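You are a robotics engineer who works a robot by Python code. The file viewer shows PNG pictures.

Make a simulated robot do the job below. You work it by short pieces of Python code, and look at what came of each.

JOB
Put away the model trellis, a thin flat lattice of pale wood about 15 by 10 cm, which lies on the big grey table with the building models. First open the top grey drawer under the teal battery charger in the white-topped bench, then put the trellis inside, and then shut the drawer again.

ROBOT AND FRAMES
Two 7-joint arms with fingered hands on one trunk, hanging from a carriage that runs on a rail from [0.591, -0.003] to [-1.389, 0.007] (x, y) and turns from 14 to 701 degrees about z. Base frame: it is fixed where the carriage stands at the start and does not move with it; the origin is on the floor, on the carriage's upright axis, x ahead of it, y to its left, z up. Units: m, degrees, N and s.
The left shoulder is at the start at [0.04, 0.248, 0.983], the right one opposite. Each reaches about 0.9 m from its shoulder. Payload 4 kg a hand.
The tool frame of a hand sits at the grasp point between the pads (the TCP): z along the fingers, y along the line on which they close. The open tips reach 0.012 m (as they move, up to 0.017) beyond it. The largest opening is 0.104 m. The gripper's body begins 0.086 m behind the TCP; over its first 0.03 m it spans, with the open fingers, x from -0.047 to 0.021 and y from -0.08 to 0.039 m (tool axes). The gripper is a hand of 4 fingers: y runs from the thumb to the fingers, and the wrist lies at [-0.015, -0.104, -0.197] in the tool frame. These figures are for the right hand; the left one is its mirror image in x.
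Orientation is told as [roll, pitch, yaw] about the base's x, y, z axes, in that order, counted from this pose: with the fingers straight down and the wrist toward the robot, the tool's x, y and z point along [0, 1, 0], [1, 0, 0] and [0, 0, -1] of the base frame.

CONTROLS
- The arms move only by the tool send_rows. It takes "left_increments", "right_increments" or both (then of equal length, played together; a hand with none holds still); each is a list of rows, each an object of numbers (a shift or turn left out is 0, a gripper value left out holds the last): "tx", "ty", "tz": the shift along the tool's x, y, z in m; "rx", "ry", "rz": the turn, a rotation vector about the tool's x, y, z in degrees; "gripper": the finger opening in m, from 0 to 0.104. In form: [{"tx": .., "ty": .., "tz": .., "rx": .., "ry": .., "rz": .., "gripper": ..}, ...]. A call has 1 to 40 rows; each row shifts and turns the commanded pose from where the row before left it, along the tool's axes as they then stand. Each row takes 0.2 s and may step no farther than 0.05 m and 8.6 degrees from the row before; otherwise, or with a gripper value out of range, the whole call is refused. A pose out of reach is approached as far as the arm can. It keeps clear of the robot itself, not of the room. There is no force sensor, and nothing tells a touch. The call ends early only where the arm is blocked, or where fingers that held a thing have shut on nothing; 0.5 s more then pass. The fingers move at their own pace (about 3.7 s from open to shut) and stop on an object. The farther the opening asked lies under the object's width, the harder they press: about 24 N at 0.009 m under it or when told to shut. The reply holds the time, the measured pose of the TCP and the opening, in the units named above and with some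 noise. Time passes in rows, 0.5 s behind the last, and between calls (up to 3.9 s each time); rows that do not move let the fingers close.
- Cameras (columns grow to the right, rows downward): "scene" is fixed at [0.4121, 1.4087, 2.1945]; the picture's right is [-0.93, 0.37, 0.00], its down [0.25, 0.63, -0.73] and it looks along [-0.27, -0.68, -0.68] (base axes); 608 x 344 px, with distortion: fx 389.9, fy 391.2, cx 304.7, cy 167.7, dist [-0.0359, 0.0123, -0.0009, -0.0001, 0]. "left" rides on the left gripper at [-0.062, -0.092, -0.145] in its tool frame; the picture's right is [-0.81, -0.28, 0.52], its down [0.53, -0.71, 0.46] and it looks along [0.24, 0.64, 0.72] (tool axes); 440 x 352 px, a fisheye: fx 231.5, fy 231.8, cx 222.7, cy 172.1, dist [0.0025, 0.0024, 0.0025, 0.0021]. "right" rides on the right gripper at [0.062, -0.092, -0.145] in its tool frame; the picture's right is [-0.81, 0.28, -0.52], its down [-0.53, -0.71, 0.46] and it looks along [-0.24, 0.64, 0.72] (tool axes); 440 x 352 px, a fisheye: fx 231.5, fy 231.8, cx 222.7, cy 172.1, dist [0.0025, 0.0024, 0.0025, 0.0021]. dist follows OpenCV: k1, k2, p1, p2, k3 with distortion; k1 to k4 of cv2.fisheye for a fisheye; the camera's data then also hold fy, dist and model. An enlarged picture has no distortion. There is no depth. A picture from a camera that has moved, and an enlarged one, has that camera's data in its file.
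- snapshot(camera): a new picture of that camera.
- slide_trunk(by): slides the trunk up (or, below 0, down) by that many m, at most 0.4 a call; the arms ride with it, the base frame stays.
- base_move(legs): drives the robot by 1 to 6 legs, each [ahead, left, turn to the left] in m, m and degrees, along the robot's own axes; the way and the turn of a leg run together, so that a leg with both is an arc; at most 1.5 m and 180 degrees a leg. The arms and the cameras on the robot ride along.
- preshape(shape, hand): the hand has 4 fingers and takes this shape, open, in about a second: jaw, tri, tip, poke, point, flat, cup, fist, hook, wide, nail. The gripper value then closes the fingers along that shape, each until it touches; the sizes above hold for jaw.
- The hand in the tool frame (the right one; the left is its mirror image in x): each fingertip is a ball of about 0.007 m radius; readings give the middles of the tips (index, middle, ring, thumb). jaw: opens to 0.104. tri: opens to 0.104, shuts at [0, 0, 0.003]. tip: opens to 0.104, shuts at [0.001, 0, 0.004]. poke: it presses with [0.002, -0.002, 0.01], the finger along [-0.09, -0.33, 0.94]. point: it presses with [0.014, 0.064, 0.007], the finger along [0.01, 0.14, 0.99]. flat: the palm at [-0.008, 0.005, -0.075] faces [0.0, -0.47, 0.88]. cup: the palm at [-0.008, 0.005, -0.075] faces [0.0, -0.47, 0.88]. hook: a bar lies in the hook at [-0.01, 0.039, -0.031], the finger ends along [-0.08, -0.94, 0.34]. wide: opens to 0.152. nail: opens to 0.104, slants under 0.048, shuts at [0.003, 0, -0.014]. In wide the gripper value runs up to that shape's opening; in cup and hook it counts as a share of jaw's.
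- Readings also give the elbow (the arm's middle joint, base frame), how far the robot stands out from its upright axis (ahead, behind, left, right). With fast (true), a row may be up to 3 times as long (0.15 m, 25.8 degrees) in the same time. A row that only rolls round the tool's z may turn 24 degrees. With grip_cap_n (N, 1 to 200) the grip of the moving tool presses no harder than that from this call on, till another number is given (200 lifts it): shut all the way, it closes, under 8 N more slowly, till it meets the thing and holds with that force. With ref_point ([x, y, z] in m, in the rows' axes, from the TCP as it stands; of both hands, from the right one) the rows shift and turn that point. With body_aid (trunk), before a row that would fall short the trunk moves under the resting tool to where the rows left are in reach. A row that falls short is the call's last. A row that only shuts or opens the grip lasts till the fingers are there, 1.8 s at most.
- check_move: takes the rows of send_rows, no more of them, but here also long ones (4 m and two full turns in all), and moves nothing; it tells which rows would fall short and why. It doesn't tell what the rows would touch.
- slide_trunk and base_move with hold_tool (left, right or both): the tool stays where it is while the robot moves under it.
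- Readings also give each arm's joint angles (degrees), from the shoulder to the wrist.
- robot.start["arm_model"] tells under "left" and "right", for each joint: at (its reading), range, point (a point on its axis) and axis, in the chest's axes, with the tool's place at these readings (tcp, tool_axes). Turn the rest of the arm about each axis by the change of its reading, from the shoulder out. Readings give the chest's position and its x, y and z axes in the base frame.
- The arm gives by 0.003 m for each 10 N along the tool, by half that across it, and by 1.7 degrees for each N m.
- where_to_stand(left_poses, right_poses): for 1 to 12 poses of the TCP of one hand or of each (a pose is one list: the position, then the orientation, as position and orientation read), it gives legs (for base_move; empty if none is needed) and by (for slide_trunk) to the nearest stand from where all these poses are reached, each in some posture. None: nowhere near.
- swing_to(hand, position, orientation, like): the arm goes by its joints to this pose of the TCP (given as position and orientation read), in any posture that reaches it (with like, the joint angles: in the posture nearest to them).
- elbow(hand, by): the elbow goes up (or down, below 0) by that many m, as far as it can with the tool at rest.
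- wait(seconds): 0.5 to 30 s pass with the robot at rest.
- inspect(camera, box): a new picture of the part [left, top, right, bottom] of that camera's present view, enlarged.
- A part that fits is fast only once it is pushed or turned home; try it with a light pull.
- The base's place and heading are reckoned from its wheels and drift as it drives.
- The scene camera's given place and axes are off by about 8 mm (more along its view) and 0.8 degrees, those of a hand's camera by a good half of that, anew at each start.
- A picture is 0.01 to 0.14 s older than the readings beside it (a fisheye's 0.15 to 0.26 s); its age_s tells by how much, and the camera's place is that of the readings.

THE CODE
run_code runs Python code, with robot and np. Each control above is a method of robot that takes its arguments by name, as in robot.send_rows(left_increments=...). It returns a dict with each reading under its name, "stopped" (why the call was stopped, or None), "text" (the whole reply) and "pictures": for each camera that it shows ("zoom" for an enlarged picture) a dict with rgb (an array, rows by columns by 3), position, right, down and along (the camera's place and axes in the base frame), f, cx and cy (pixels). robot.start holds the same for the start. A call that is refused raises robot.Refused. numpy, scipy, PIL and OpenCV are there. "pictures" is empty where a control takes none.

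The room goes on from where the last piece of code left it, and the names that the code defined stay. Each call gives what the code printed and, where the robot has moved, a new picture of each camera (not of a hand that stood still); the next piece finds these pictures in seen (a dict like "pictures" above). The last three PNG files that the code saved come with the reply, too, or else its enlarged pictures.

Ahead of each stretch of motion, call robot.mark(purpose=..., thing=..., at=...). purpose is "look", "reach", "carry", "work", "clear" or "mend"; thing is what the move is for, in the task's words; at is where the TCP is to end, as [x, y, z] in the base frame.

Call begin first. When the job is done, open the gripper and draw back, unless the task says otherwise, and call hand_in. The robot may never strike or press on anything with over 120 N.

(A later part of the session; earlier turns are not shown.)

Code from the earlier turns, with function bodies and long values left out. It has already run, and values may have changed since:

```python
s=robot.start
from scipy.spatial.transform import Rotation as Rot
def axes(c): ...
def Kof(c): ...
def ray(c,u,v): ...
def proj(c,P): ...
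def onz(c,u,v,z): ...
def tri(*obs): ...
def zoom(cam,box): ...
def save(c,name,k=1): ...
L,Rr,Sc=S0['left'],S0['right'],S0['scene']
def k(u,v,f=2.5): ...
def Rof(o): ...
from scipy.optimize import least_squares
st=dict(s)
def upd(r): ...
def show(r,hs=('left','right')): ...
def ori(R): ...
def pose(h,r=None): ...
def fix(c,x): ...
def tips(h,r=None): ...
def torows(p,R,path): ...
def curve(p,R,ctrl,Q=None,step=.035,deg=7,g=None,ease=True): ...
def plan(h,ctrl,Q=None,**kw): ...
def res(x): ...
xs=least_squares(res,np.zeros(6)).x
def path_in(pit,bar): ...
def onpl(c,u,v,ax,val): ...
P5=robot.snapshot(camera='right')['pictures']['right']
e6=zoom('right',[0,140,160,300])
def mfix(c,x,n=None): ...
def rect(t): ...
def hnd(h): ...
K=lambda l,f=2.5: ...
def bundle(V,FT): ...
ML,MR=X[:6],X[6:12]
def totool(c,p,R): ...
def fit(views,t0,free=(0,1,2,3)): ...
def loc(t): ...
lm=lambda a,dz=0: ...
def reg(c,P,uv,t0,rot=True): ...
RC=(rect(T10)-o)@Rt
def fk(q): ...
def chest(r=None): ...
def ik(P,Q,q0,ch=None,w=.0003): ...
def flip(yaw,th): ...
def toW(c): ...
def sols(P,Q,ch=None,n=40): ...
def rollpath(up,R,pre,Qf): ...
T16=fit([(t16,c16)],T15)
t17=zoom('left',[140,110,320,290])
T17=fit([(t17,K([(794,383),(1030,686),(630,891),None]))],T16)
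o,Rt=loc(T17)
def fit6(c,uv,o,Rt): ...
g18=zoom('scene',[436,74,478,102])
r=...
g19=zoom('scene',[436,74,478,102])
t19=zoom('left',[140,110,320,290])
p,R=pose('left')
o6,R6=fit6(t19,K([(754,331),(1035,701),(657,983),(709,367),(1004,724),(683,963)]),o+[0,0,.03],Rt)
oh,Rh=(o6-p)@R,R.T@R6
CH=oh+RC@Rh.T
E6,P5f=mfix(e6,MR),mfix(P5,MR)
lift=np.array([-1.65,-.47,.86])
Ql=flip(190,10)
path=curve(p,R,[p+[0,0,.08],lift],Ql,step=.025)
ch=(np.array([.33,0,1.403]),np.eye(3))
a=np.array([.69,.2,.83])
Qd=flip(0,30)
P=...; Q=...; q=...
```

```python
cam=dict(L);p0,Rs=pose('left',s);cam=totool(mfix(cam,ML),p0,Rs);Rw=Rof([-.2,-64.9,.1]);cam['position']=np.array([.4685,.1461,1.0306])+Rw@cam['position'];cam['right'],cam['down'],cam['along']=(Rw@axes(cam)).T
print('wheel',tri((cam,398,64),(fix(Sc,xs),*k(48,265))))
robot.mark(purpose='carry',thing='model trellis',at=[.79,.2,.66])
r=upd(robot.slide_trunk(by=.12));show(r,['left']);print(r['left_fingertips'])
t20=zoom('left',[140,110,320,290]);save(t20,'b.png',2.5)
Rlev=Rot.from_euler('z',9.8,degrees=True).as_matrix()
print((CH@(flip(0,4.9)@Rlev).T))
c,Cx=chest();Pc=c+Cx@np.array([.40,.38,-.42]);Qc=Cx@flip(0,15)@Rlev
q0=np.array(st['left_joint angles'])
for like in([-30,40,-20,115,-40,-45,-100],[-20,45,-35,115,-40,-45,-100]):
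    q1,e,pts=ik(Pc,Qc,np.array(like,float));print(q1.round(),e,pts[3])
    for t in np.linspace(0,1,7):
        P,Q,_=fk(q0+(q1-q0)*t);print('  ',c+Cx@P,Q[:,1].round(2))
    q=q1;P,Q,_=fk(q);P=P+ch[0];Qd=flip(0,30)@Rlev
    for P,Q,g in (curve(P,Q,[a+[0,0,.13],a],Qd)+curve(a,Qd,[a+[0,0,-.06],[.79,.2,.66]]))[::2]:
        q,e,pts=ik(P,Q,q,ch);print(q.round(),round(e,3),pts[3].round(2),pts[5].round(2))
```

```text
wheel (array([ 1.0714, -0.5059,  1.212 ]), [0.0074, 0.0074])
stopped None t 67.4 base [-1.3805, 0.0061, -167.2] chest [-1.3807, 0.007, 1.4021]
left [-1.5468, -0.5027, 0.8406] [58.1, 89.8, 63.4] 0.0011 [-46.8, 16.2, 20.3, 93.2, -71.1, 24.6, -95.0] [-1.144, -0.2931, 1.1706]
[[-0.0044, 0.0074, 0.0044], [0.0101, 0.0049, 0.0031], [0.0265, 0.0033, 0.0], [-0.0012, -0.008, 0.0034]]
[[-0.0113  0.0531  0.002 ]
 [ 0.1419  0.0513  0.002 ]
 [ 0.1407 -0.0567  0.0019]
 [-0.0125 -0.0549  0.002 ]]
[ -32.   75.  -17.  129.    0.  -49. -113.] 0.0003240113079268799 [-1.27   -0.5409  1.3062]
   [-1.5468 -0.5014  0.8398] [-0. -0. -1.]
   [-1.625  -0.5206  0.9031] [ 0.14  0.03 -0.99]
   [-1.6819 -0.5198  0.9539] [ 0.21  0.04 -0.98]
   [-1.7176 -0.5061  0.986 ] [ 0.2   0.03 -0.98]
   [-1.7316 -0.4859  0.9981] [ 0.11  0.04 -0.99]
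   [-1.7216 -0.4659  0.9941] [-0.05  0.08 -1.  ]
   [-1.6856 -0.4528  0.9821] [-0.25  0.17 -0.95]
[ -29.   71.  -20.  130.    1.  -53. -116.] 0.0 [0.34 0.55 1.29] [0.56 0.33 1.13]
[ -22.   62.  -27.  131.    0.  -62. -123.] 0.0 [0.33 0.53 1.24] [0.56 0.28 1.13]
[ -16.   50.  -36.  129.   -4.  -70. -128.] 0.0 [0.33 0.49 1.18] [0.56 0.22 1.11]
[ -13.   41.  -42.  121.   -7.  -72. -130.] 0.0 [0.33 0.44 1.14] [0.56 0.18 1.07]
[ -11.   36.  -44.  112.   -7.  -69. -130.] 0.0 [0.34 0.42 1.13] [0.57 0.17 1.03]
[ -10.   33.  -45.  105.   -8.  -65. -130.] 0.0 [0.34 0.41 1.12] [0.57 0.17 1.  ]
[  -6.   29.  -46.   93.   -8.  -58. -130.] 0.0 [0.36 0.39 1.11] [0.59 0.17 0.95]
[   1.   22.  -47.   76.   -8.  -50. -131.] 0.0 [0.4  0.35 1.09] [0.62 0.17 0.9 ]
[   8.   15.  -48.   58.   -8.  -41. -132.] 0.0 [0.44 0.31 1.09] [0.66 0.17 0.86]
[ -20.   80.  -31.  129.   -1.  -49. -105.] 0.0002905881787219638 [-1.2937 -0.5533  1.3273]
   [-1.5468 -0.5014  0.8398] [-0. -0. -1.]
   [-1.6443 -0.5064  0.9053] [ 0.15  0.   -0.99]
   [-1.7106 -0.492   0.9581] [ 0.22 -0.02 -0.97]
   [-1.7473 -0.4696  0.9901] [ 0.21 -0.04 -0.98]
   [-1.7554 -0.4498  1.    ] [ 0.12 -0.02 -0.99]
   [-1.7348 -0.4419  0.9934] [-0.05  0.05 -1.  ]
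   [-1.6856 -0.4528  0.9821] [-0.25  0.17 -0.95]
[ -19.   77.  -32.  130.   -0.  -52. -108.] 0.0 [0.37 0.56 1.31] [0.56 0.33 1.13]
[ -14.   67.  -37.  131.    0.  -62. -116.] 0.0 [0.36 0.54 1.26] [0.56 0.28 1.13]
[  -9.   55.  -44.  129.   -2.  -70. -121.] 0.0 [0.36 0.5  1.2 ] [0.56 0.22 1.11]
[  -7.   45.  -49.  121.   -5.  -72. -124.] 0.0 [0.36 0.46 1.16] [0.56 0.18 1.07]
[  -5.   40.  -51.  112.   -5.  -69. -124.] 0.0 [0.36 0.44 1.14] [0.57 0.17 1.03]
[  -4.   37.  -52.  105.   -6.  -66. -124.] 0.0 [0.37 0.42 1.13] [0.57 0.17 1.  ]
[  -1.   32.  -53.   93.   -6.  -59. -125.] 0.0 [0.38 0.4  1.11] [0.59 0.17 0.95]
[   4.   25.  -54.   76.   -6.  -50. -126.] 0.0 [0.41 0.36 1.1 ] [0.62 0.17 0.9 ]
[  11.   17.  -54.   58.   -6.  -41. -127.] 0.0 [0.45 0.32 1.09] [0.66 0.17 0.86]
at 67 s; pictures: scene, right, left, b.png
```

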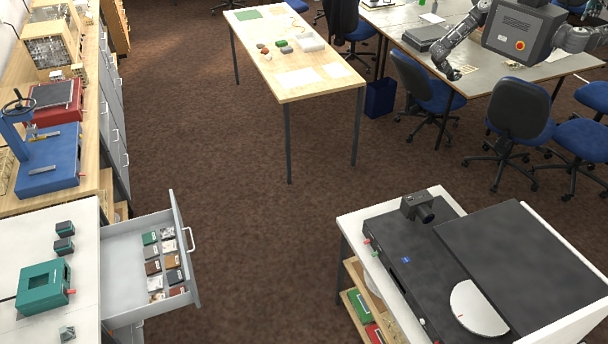

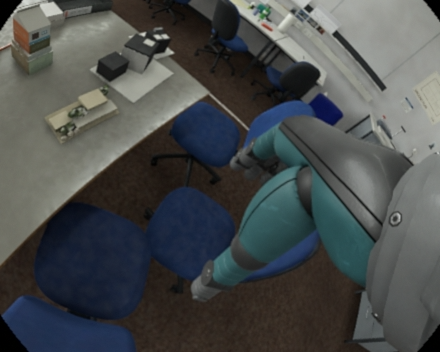

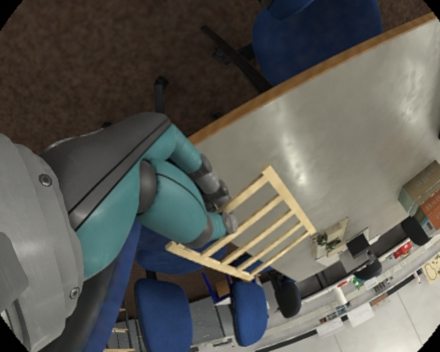

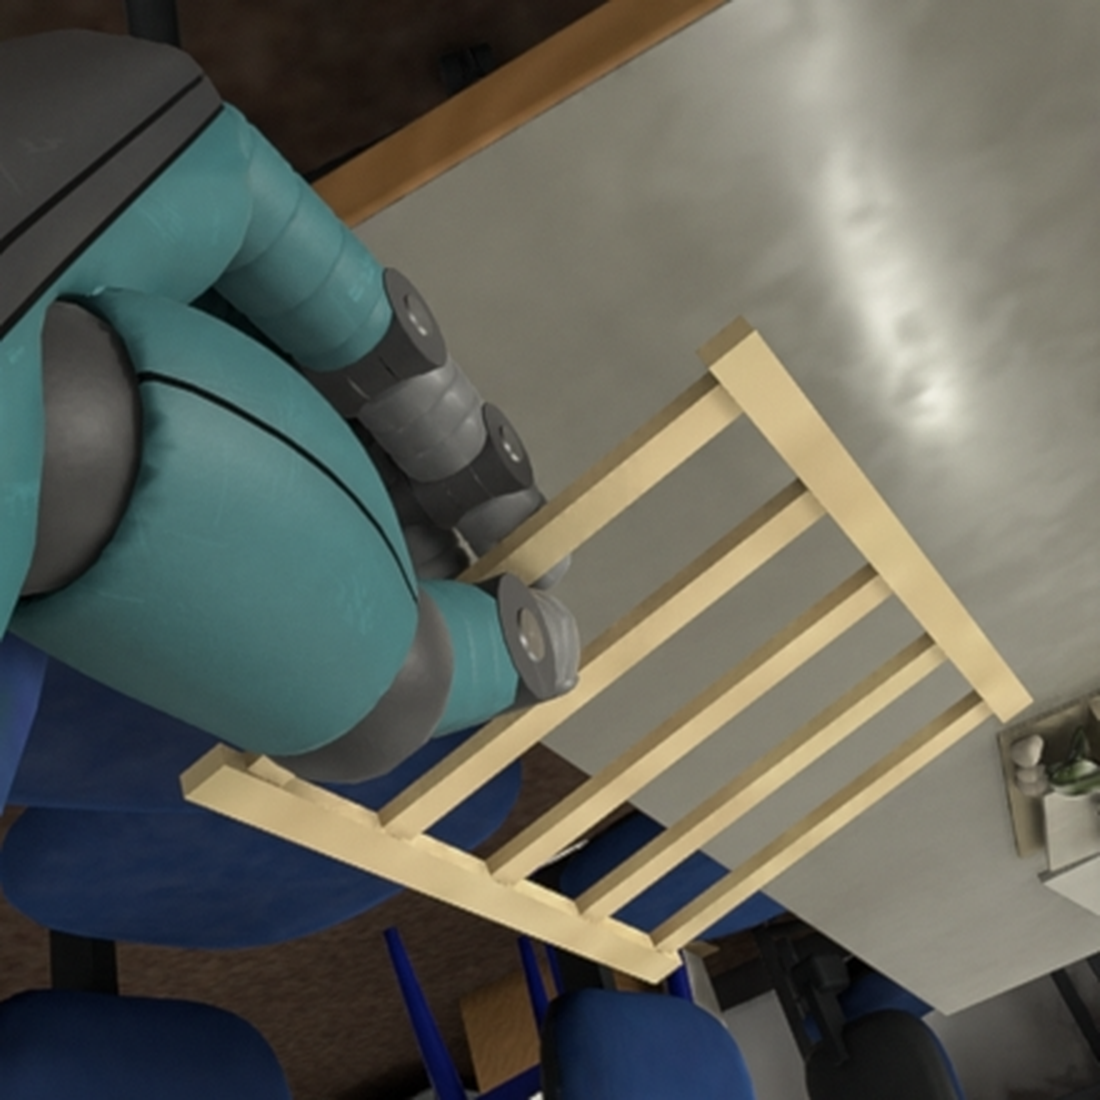

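```python
Pc=c+Cx@np.array([.33,.36,-.45])
q1,e,pts=ik(Pc,Qc,np.array([-35,45,-20,125,-20,-45,-115.]));print(q1.round(),e,pts[3])
r=upd(robot.swing_to(hand='left',position=list(map(float,Pc)),orientation=list(map(float,ori(Qc))),like=list(map(float,q1))));show(r,['left']);print(r['left_fingertips'])
if not r['stopped'] and r['left_fingertips'][0][1]-r['left_fingertips'][3][1]>.014:
    h=np.radians(st['robot x, y, heading'][2]);d=np.array([1.46,-.0074])
    r=upd(robot.base_move(legs=[[float(d@[np.cos(h),np.sin(h)]),float(d@[-np.sin(h),np.cos(h)]),0],[0,0,168]]));show(r);print(r['left_fingertips'])
```

```text
[ -50.   61.   -8.  131.  -14.  -48. -117.] 0.0001515916018043876 [-1.199  -0.4945  1.2749]
stopped None t 70.7 base [-1.3805, 0.0061, -167.2] chest [-1.3808, 0.0071, 1.4024]
left [-1.6221, -0.4169, 0.9535] [-32.5, 72.1, -21.1] 0.0019 [-49.6, 62.2, -9.3, 131.0, -13.9, -48.0, -115.4] [-1.2037, -0.4976, 1.2791]
[[-0.0044, 0.0074, 0.0044], [0.0101, 0.0049, 0.0031], [0.0277, 0.0034, -0.0001], [-0.0003, -0.008, 0.0021]]
stopped None t 84.5 base [0.0627, 0.0008, -0.9] chest [0.0643, -0.0003, 1.4021]
left [0.3996, 0.3561, 0.9521] [-32.5, 72.1, 145.4] 0.0014 [-49.7, 62.2, -9.3, 131.0, -13.9, -47.9, -115.4] [0.01, 0.5334, 1.2793]
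right [0.6938, -0.0596, 1.3271] [0.0, 0.1, -0.7] 0.1036 [92.7, 24.2, -75.0, 87.0, -120.8, 88.0, -120.8] [0.4076, -0.3593, 1.4275]
[[-0.0065, 0.0058, 0.0044], [0.0107, 0.0047, 0.003], [0.0277, 0.0034, -0.0001], [-0.0003, -0.008, 0.0021]]
at 84 s; pictures: scene, right, left
```

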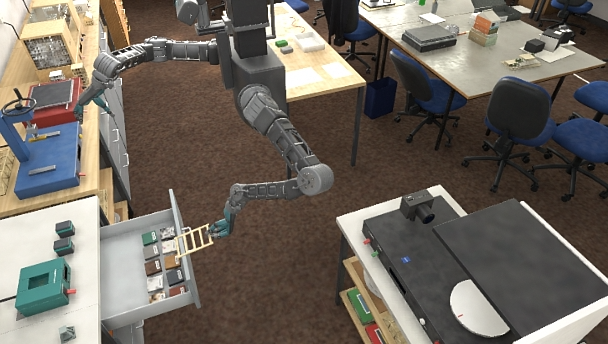

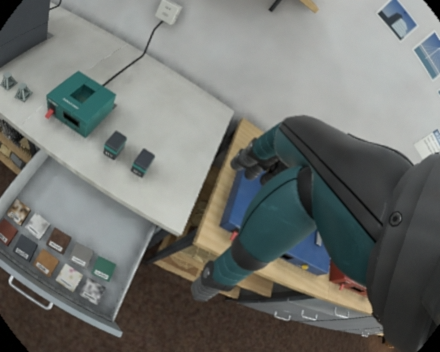

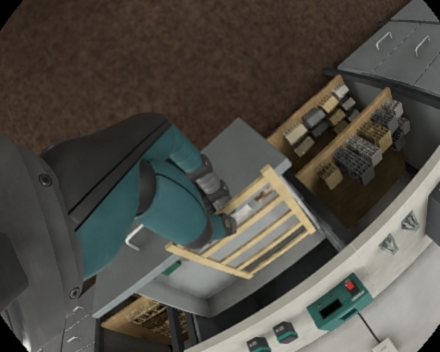

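```python
e21=zoom('right',[0,170,160,330]);save(e21,'a.png',2.5)
t21=zoom('left',[140,110,320,290]);save(t21,'b.png',2.5)
LMK=np.array([onz(E6,*k(*a),.63) for a in[(906,489),(990,521),(681,374),(558,308),(720,539)]]+[onz(E6,*k(993,855),.824)])
print(LMK,proj(mfix(e21,MR),LMK)*2.5+.75)
```

```text
[[ 0.7176  0.0332  0.63  ]
 [ 0.7239 -0.0376  0.63  ]
 [ 0.7207  0.2169  0.63  ]
 [ 0.7241  0.3091  0.63  ]
 [ 0.634   0.1203  0.63  ]
 [ 0.5293 -0.1119  0.824 ]] [[776.1931 219.2535]
 [828.8046 236.1458]
 [636.0297 155.6691]
 [559.5888 118.9993]
 [659.0171 257.8274]
 [806.6406 460.6787]]
at 84 s; pictures: a.png, b.png
```

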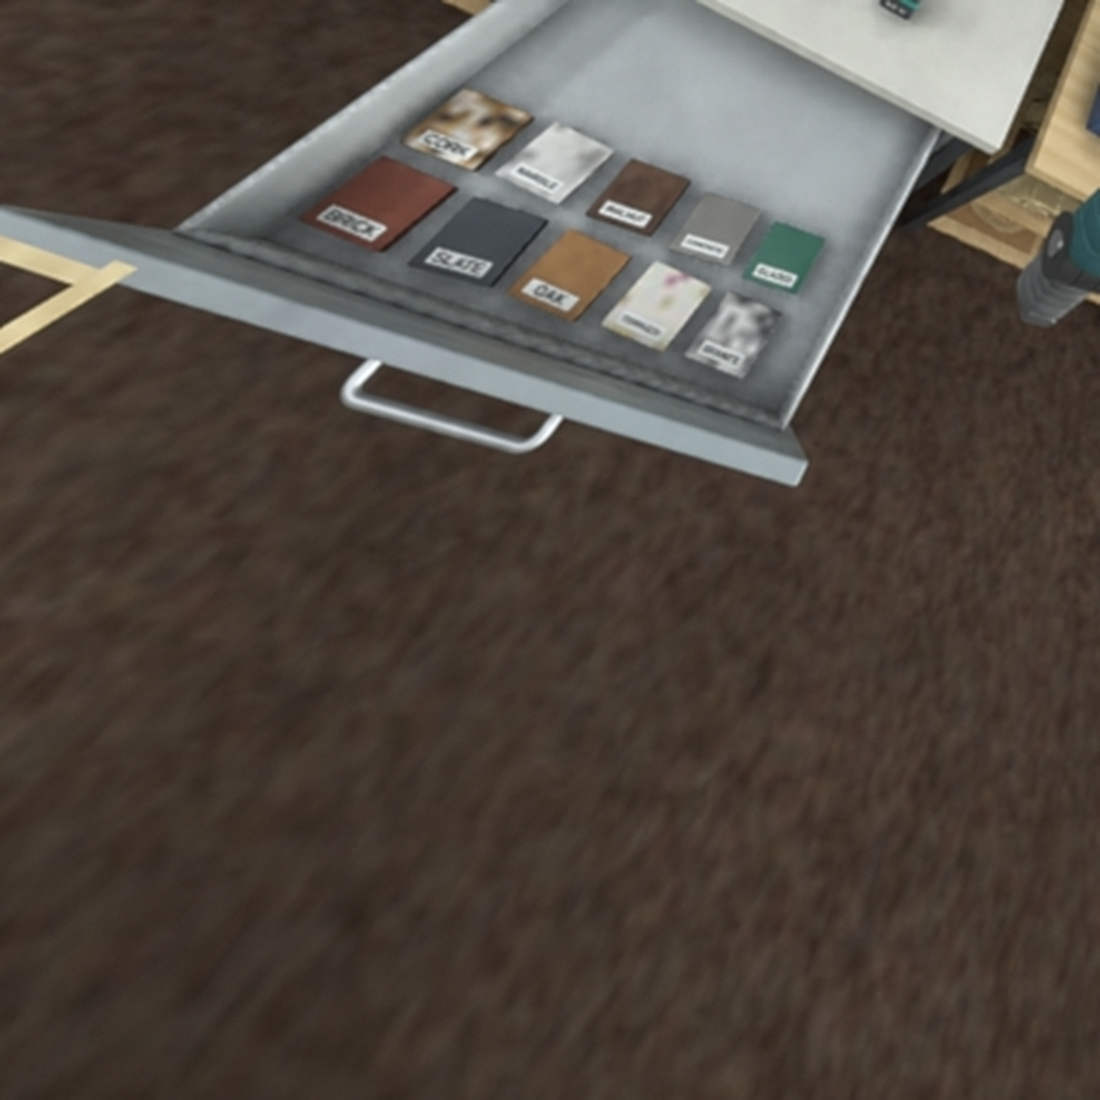

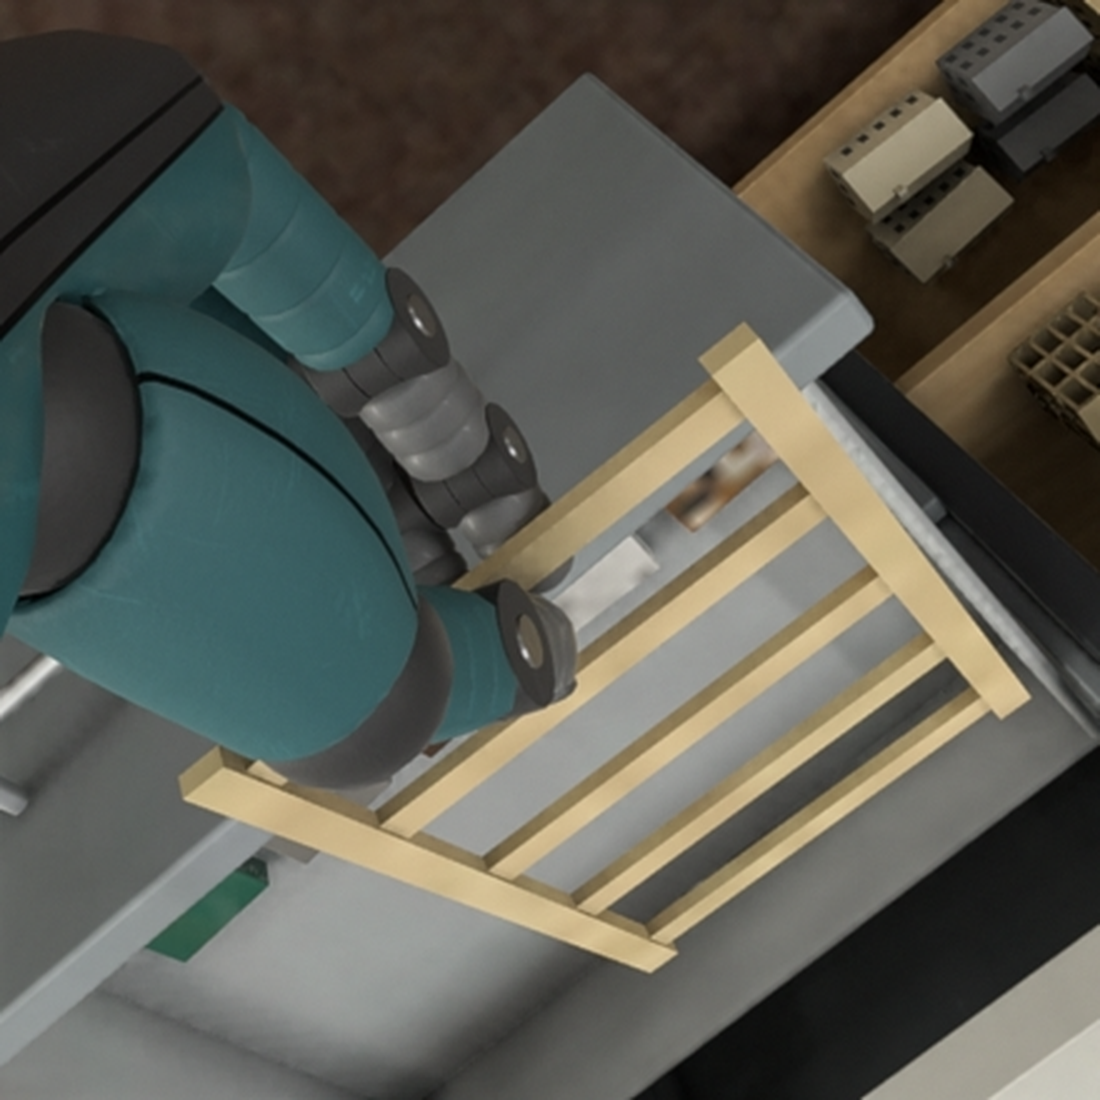

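```python
A_,B_=mfix(t21,ML),mfix(e21,MR)
print(tri((A_,*k(657,565)),(B_,*k(556,121))),tri((A_,*k(185,961)),(B_,*k(826,238))),tri((A_,*k(269,884)),(B_,*k(773,221))),tri((A_,*k(692,531)),(B_,*k(534,116))))
robot.mark(purpose='carry',thing='model trellis',at=[.79,.2,.66])
r=upd(robot.base_move(legs=[[.27,.003,0]]));show(r)
if not r['stopped']:
    a=np.array([.70,.2,.82]);Qd=flip(0,30)@Rlev;p,R=pose('left')
    path=curve(p,R,[[.68,.22,.95],[.675,.2,.80],[.725,.2,.745]],Qd,step=.03,deg=4)
    for P,Q,g in path: print(P,(CH@Q.T+P)[1:3].mean(0),P+Q@[0,-.05,-.17])
    rows=torows(p,R,path);print(robot.check_move(left_increments=rows)['text'])
```

```text
(array([0.7202, 0.309 , 0.6319]), [0.0005, 0.0005]) (array([ 0.7203, -0.0353,  0.6342]), [0.0002, 0.0002]) (array([0.7138, 0.0354, 0.6365]), [0.0004, 0.0004]) (array([0.7176, 0.3325, 0.6299]), [0.0018, 0.0018])
stopped None t 86.7 base [0.3335, -0.0007, -1.0] chest [0.3335, -0.0009, 1.4021]
left [0.6683, 0.3534, 0.952] [-32.5, 72.2, 145.3] 0.0014 [-49.7, 62.2, -9.3, 131.0, -13.9, -47.9, -115.4] [0.2824, 0.5306, 1.2771]
right [0.962, -0.0625, 1.3272] [-0.1, 0.0, -0.7] 0.1036 [92.7, 24.2, -75.0, 87.0, -120.8, 88.0, -120.8] [0.6773, -0.3611, 1.4257]
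[0.6695 0.3395 0.9512] [0.8086 0.3347 0.9268] [0.519  0.3333 1.0445]
[0.671  0.3214 0.9484] [0.8097 0.3167 0.9216] [0.522  0.3151 1.0441]
[0.6727 0.3004 0.9418] [0.8109 0.2959 0.9124] [0.5256 0.2939 1.0404]
[0.6746 0.2785 0.9303] [0.8121 0.2742 0.8978] [0.5297 0.2717 1.0321]
[0.6767 0.2578 0.9133] [0.8134 0.2537 0.8775] [0.5343 0.2508 1.0185]
[0.6792 0.24   0.8916] [0.815  0.2361 0.8525] [0.5395 0.2328 1.0003]
[0.6825 0.226  0.867 ] [0.8172 0.2223 0.8245] [0.5456 0.2185 0.9792]
[0.6868 0.2156 0.8412] [0.8204 0.2121 0.7953] [0.5527 0.2079 0.9568]
[0.6923 0.2084 0.8158] [0.8249 0.2051 0.7668] [0.5611 0.2005 0.9346]
[0.6993 0.2039 0.7923] [0.8307 0.2008 0.7404] [0.5707 0.1958 0.914 ]
[0.7075 0.2013 0.772 ] [0.8379 0.1984 0.7176] [0.5813 0.1931 0.8962]
[0.7165 0.2002 0.756 ] [0.846  0.1974 0.6994] [0.5923 0.1918 0.8822]
[0.725 0.2   0.745] [0.8538 0.1973 0.6868] [0.6024 0.1915 0.8727]
every row is in reach
left fingertips at the last pose, as now bent (base frame): [[0.727, 0.207, 0.739], [0.725, 0.19, 0.738], [0.722, 0.173, 0.739], [0.732, 0.199, 0.751]]
at 87 s; pictures: scene, right, left
```

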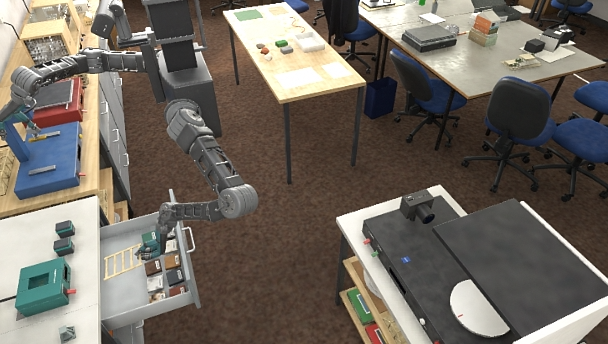

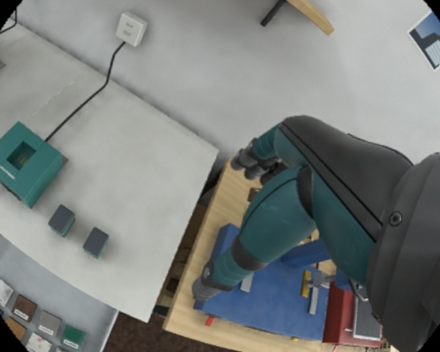

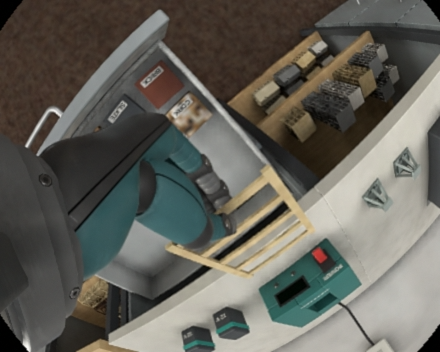

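```python
t22=zoom('left',[100,30,240,170]);save(t22,'c.png',2.5)
r=upd(robot.send_rows(left_increments=rows));show(r,['left']);print(r['left_fingertips'])
g23=zoom('scene',[60,190,230,330]);save(g23,'a.png',2.5)
P23=robot.snapshot(camera='left')['pictures']['left'];save(P23,'b.png',2.5)
```

```text
stopped None t 89.8 base [0.334, -0.0007, -1.0] chest [0.334, -0.001, 1.402]
left [0.7247, 0.2024, 0.7464] [-16.5, 58.6, 160.7] 0.0014 [-8.1, 24.4, -40.3, 88.5, -10.1, -54.5, -135.0] [0.3607, 0.3634, 1.0962]
[[-0.0065, 0.0058, 0.0044], [0.0107, 0.0047, 0.003], [0.0277, 0.0034, -0.0001], [-0.0003, -0.008, 0.0021]]
at 90 s; pictures: scene, left, c.png, a.png, b.png
```

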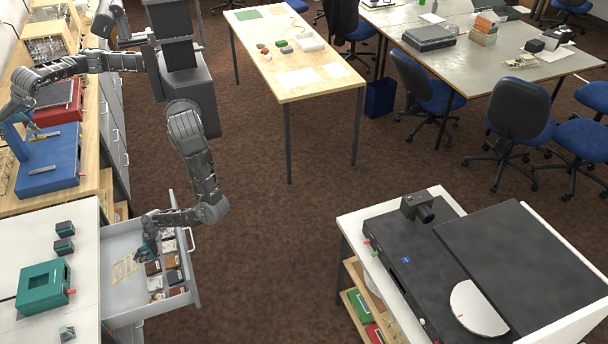

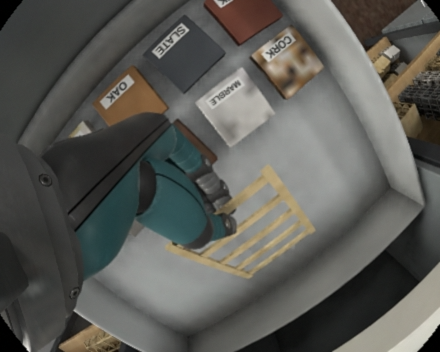

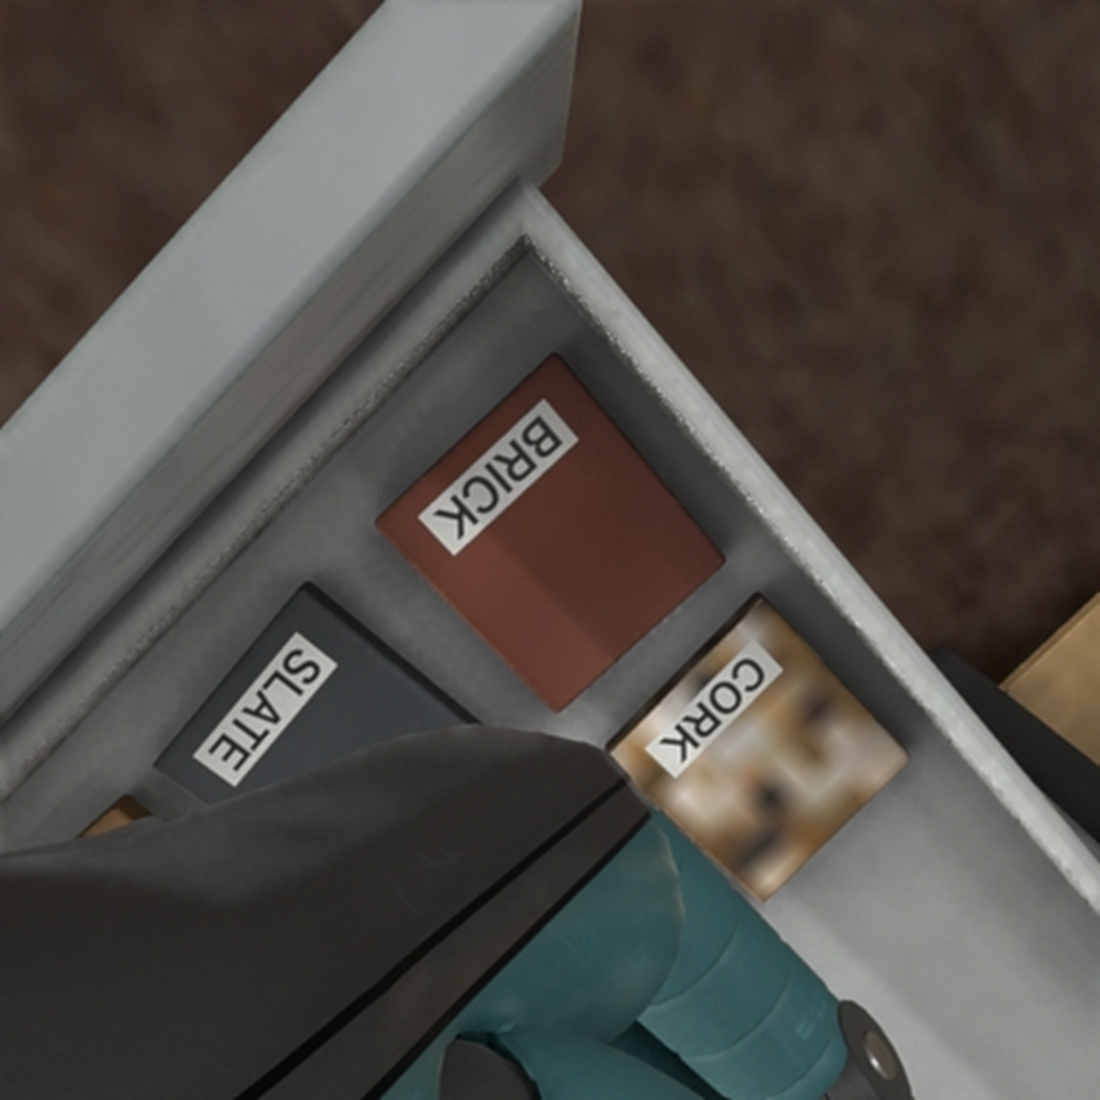

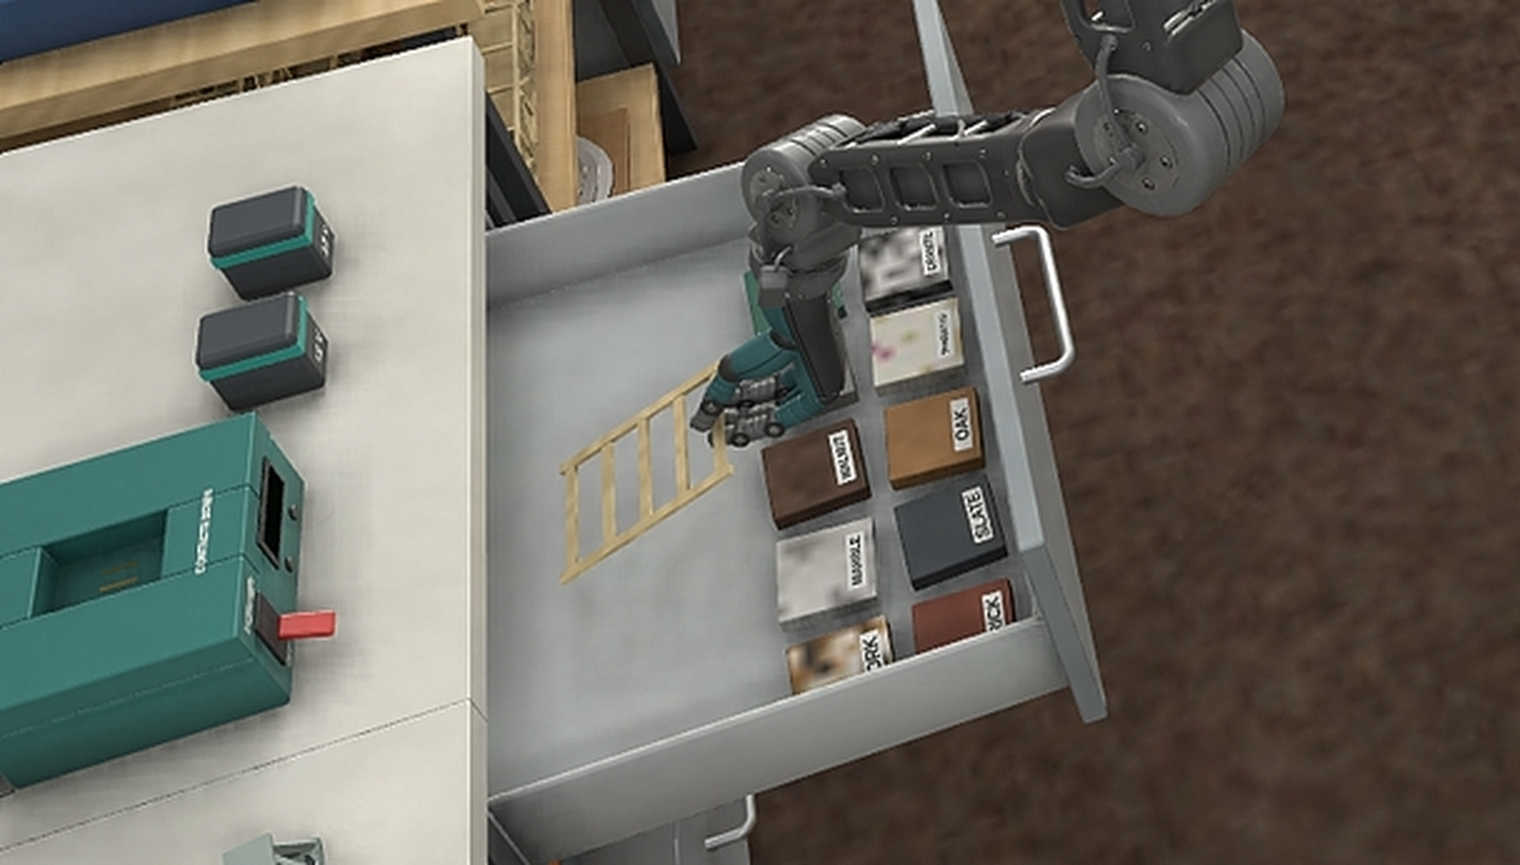

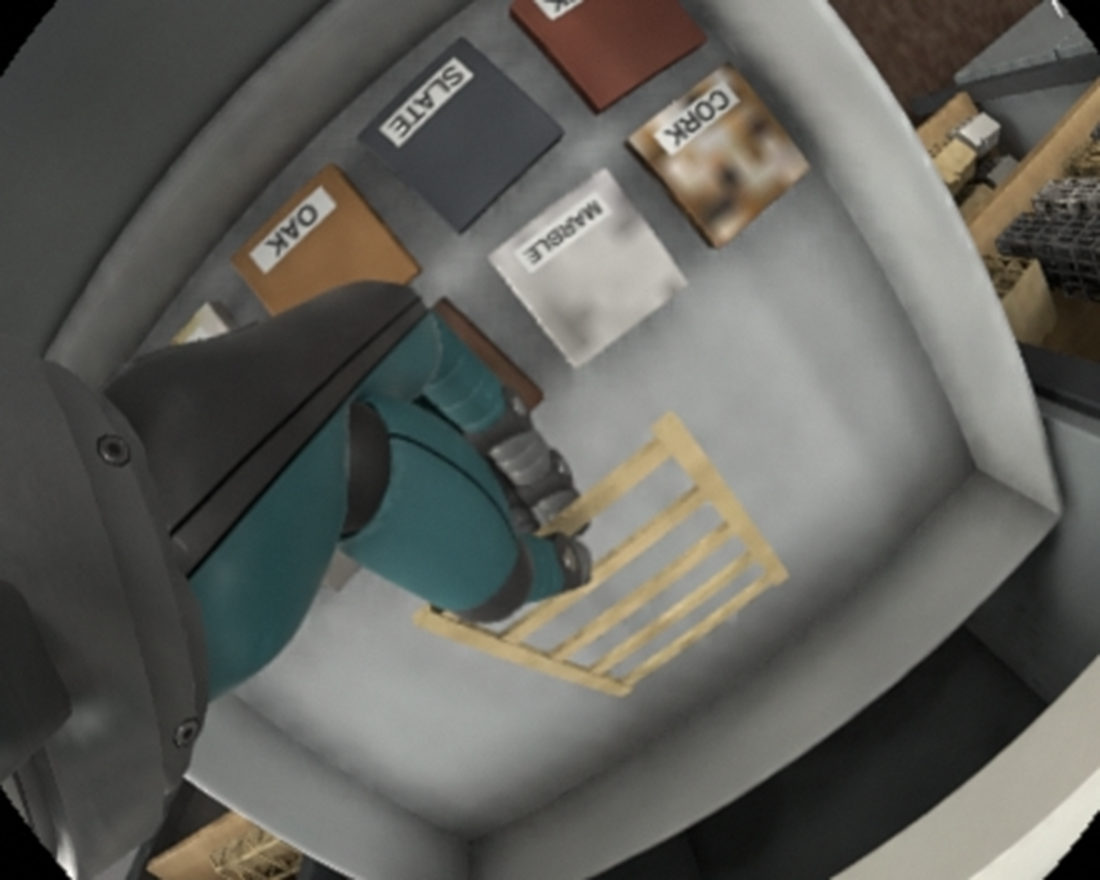

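```python
A_,B_=mfix(t22,ML),mfix(P23,ML)
for n,a,b_ in[('cork bl',(909,758),(809,166)),('cork br',(765,902),(718,248)),('brick br',(559,713),(600,112)),('brick bl',(725,561),(706,38))]:print(n,tri((A_,*k(*a)),(B_,*k(*b_))))
print('marble',tri((mfix(t21,ML),*k(657,565)),(B_,*k(688,284))),'corner',tri((B_,*k(975,468)),(P5f,*k(177,145))),onz(B_,*k(470,838),.618))
Gs=fix(g23,xs);P=onz(Gs,*k(888,477),.632);print('tile h',P,onpl(Gs,*k(892,489),1,P[1]));P=onz(Gs,*k(776,518),.632);print(P,onpl(Gs,*k(780,529),1,P[1]))
t23=zoom('left',[140,110,320,290]);save(t23,'b.png',2.5)
gz=zoom('scene',[140,250,190,280]);save(gz,'a.png',2)
```

```text
cork bl (array([0.7122, 0.3982, 0.6381]), [0.0025, 0.0025])
cork br (array([0.7148, 0.3298, 0.6365]), [0.0027, 0.0027])
brick br (array([0.6268, 0.3275, 0.6371]), [0.002, 0.002])
brick bl (array([0.6287, 0.3959, 0.6393]), [0.0022, 0.0022])
marble (array([0.7179, 0.3076, 0.6325]), [0.0017, 0.0017]) corner (array([0.9634, 0.4108, 0.6207]), [0.0029, 0.0029]) [ 0.9578 -0.0895  0.618 ]
tile h [0.6287 0.2043 0.632 ] [0.6294 0.2043 0.6162]
[0.7116 0.2097 0.632 ] [0.7124 0.2097 0.6176]
at 90 s; pictures: b.png, a.png
```

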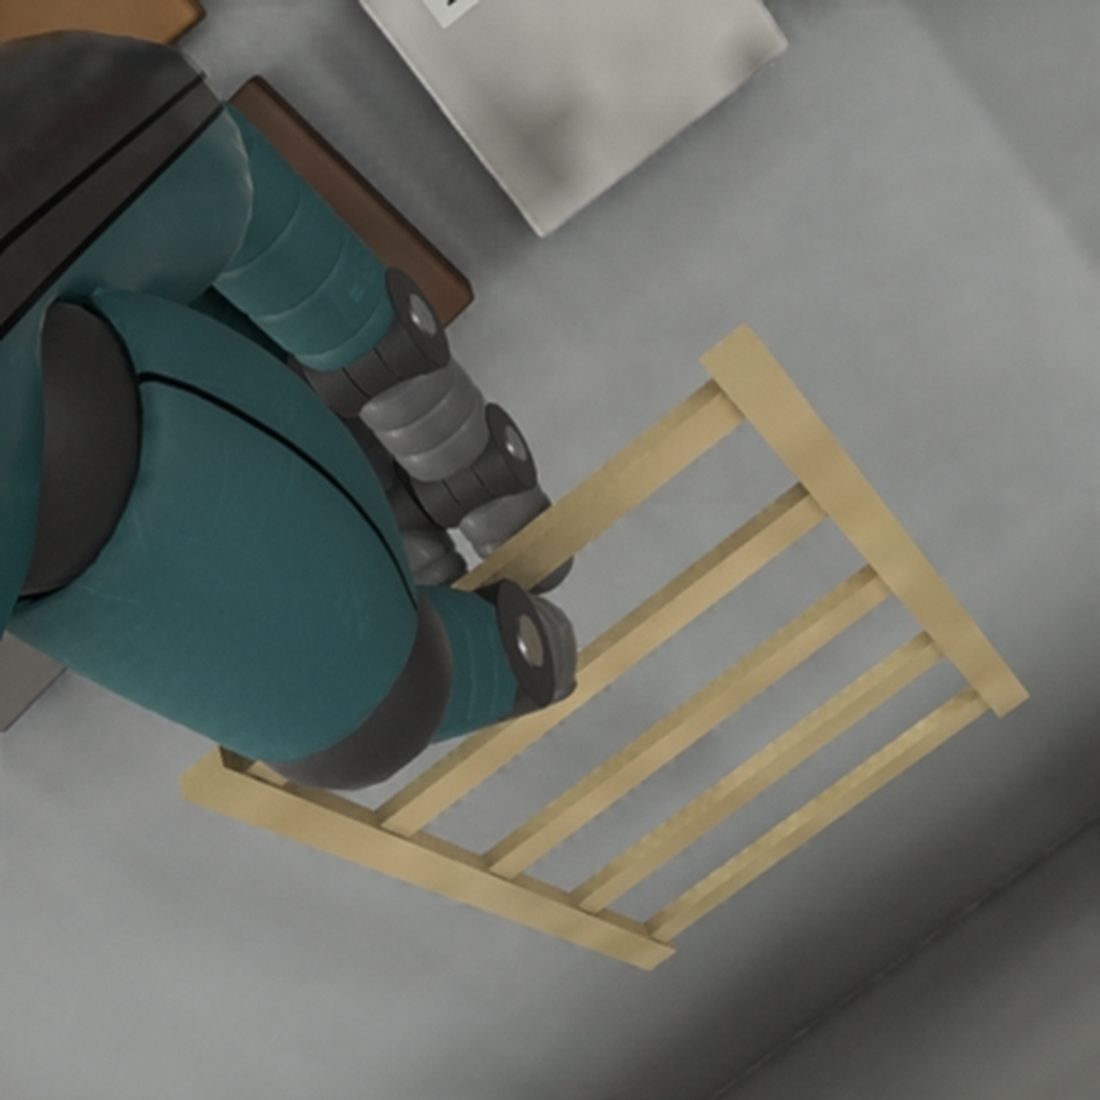

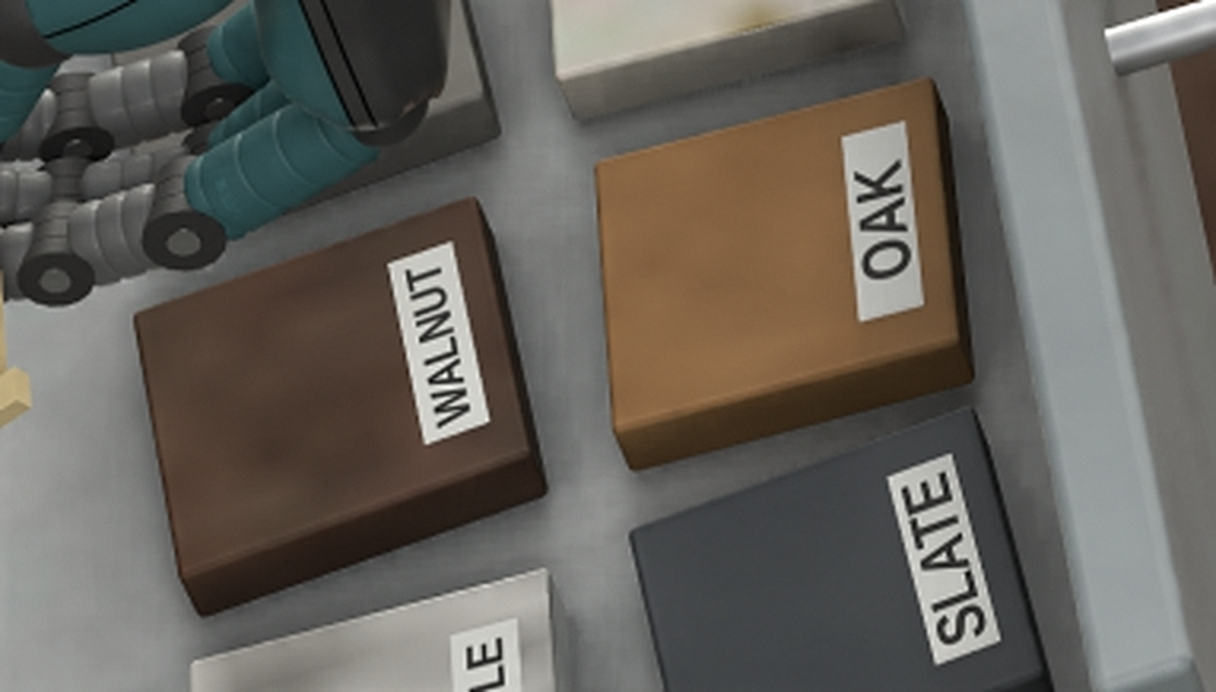

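```python
Qd=flip(0,26)@Rlev;g=np.array([.795,.2,.659]);robot.mark(purpose='carry',thing='model trellis',at=list(map(float,g)))
rows=plan('left',[[.785,.2,.70],g],Qd,step=.016);c=robot.check_move(left_increments=rows)['text'];print(c)
if c.startswith('every'):
    r=upd(robot.send_rows(left_increments=rows));show(r,['left']);print(r['left_fingertips'],tips('left'))
g24=zoom('scene',[90,215,190,295]);save(g24,'a.png',2.5)
t24=zoom('left',[140,110,320,290]);save(t24,'b.png',2.5)
```

```text
every row is in reach
left fingertips at the last pose, as now bent (base frame): [[0.798, 0.205, 0.651], [0.796, 0.188, 0.65], [0.793, 0.171, 0.651], [0.802, 0.196, 0.664]]
stopped None t 92.2 base [0.334, -0.0007, -1.0] chest [0.334, -0.001, 1.402]
left [0.7976, 0.1962, 0.6581] [-19.4, 62.4, 158.3] 0.0015 [8.1, 10.4, -42.0, 48.9, -18.4, -33.4, -128.3] [0.4452, 0.2832, 1.0867]
[[-0.0063, 0.0073, 0.0043], [0.0107, 0.0047, 0.003], [0.0277, 0.0034, -0.0001], [-0.0003, -0.008, 0.0021]] [[0.7988 0.2037 0.6507]
 [0.7975 0.1865 0.651 ]
 [0.794  0.1695 0.6509]
 [0.803  0.1951 0.6643]]
at 92 s; pictures: scene, left, a.png, b.png
```

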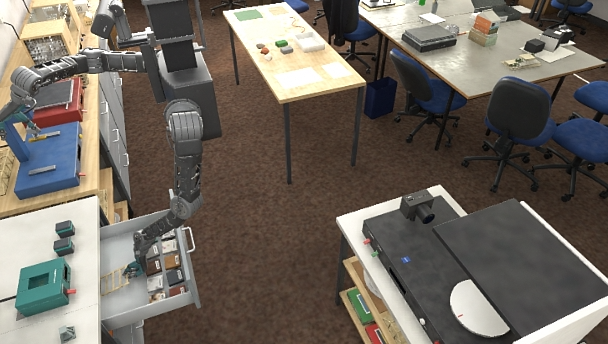

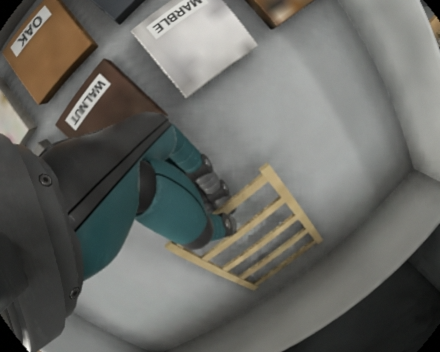

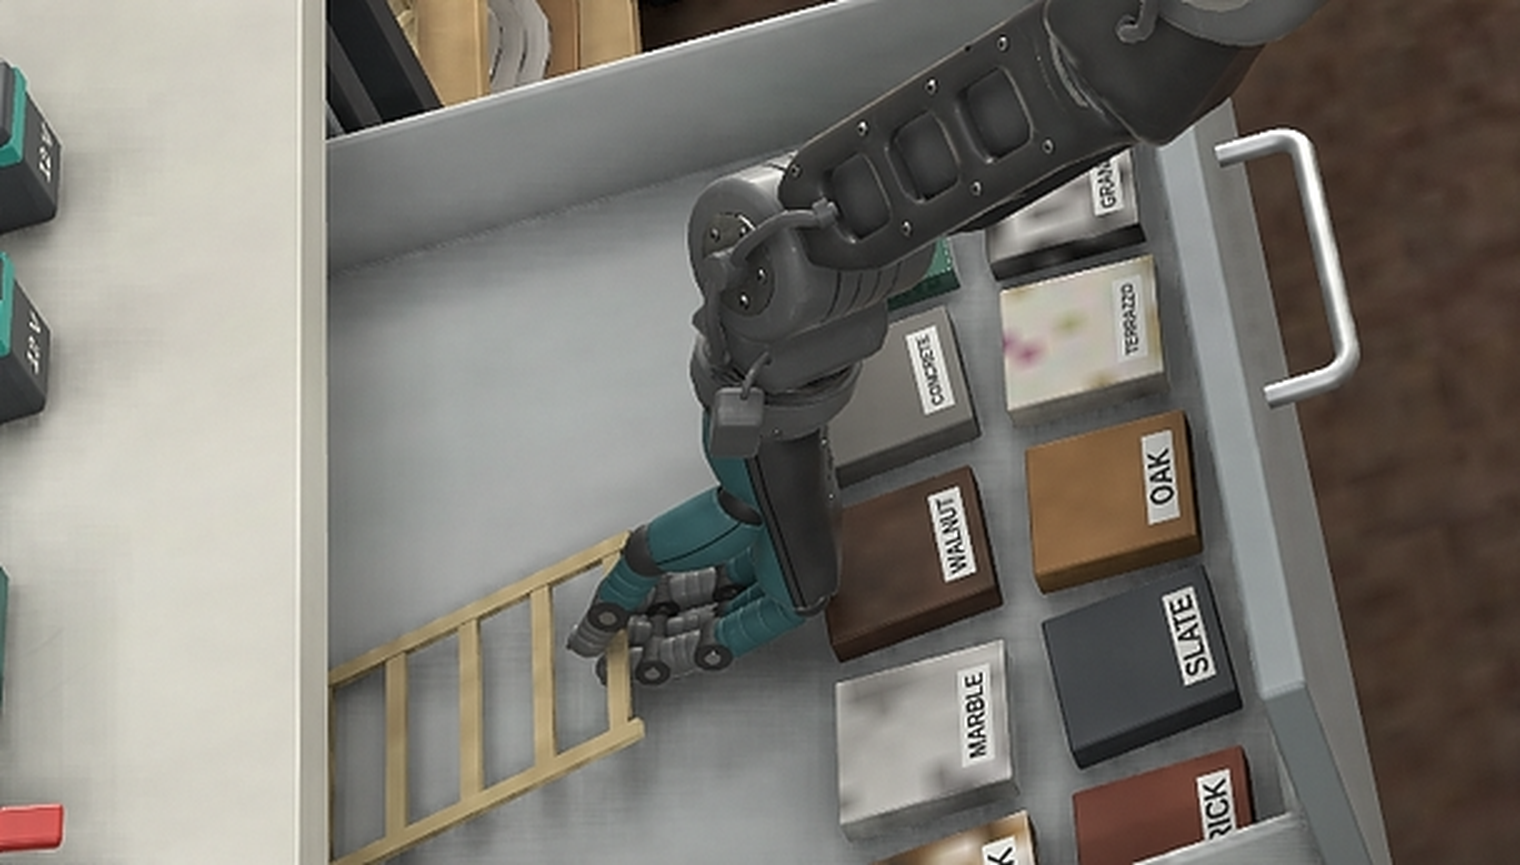

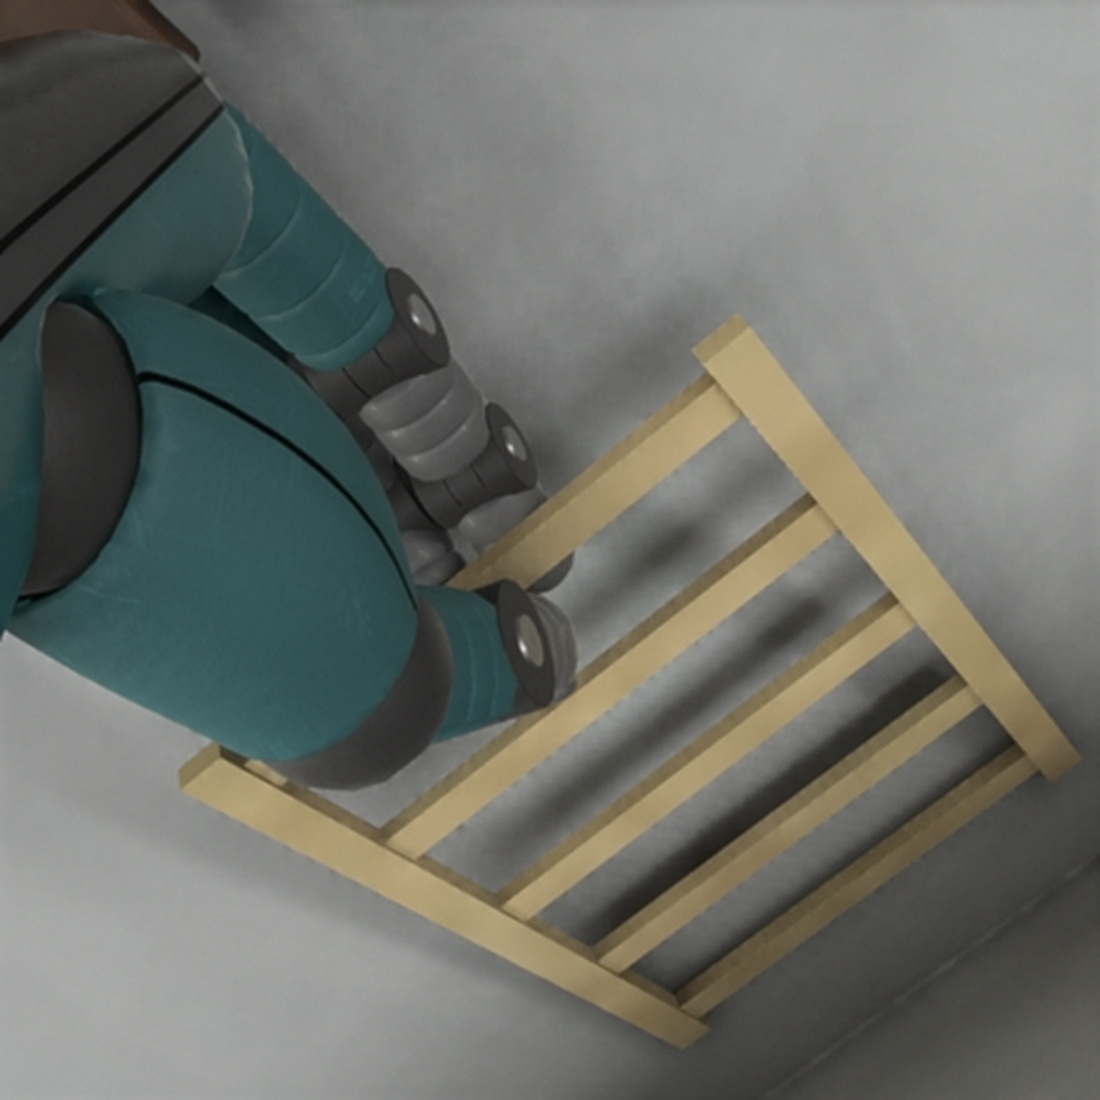

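```python
p,R=pose('left')
o6,R6=fit6(t24,K([(748,327),(1082,761),(684,1049),(703,364),(1051,782),(710,1029)]),p+R@oh,R@Rh);Cw=o6+RC@R6.T;print(Cw)
fl=Cw[1:3,2].mean()-.004;print('floor',fl)
assert .612<fl<.627
tip=lambda w:np.array([.011,w/2+.006,.004])
t0=p+R@tip(0);path=[];n=12
for i in range(1,n+1):
    u=i/n;w=.066*u;e=max(0,(i-1)/(n-1))
    Q=flip(0,26+30*e)@Rot.from_euler('z',9.8*(1-e),degrees=True).as_matrix()
    T=t0+(np.array([.785,t0[1],fl+.012])-t0)*e
    path.append((T-Q@tip(w),Q,.066))
P,Q,_=path[-1]
path+=[(P+d,Q,None) for d in([-.008,0,0],[-.02,0,0],[-.03,0,.001])]
print('wrist',path[n-1][0]+Q@[.015,-.104,-.197],'cam',path[n-1][0]+Q@[-.062,-.092,-.145])
rows=torows(p,R,path);c=robot.check_move(left_increments=rows)['text'];print(c)
```

```text
[ 0.3664 -6.2302 -0.1999] [ 0.4 -0.2  0.1 -0.4 -0.6  0.2 -0.4  0.2 -0.3  0.5  0.8 -0.3]
[[0.7882 0.2508 0.6629]
 [0.9363 0.2483 0.6237]
 [0.9345 0.1402 0.6235]
 [0.7864 0.1427 0.6627]]
floor 0.6196098709735933
wrist [0.7912 0.1824 0.8782] cam [0.8103 0.2594 0.8284]
every row is in reach
left fingertips at the last pose, as now bent (base frame): [[0.78, 0.205, 0.65], [0.781, 0.188, 0.652], [0.782, 0.171, 0.656], [0.792, 0.199, 0.66]]
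at 92 s; pictures: scene
```

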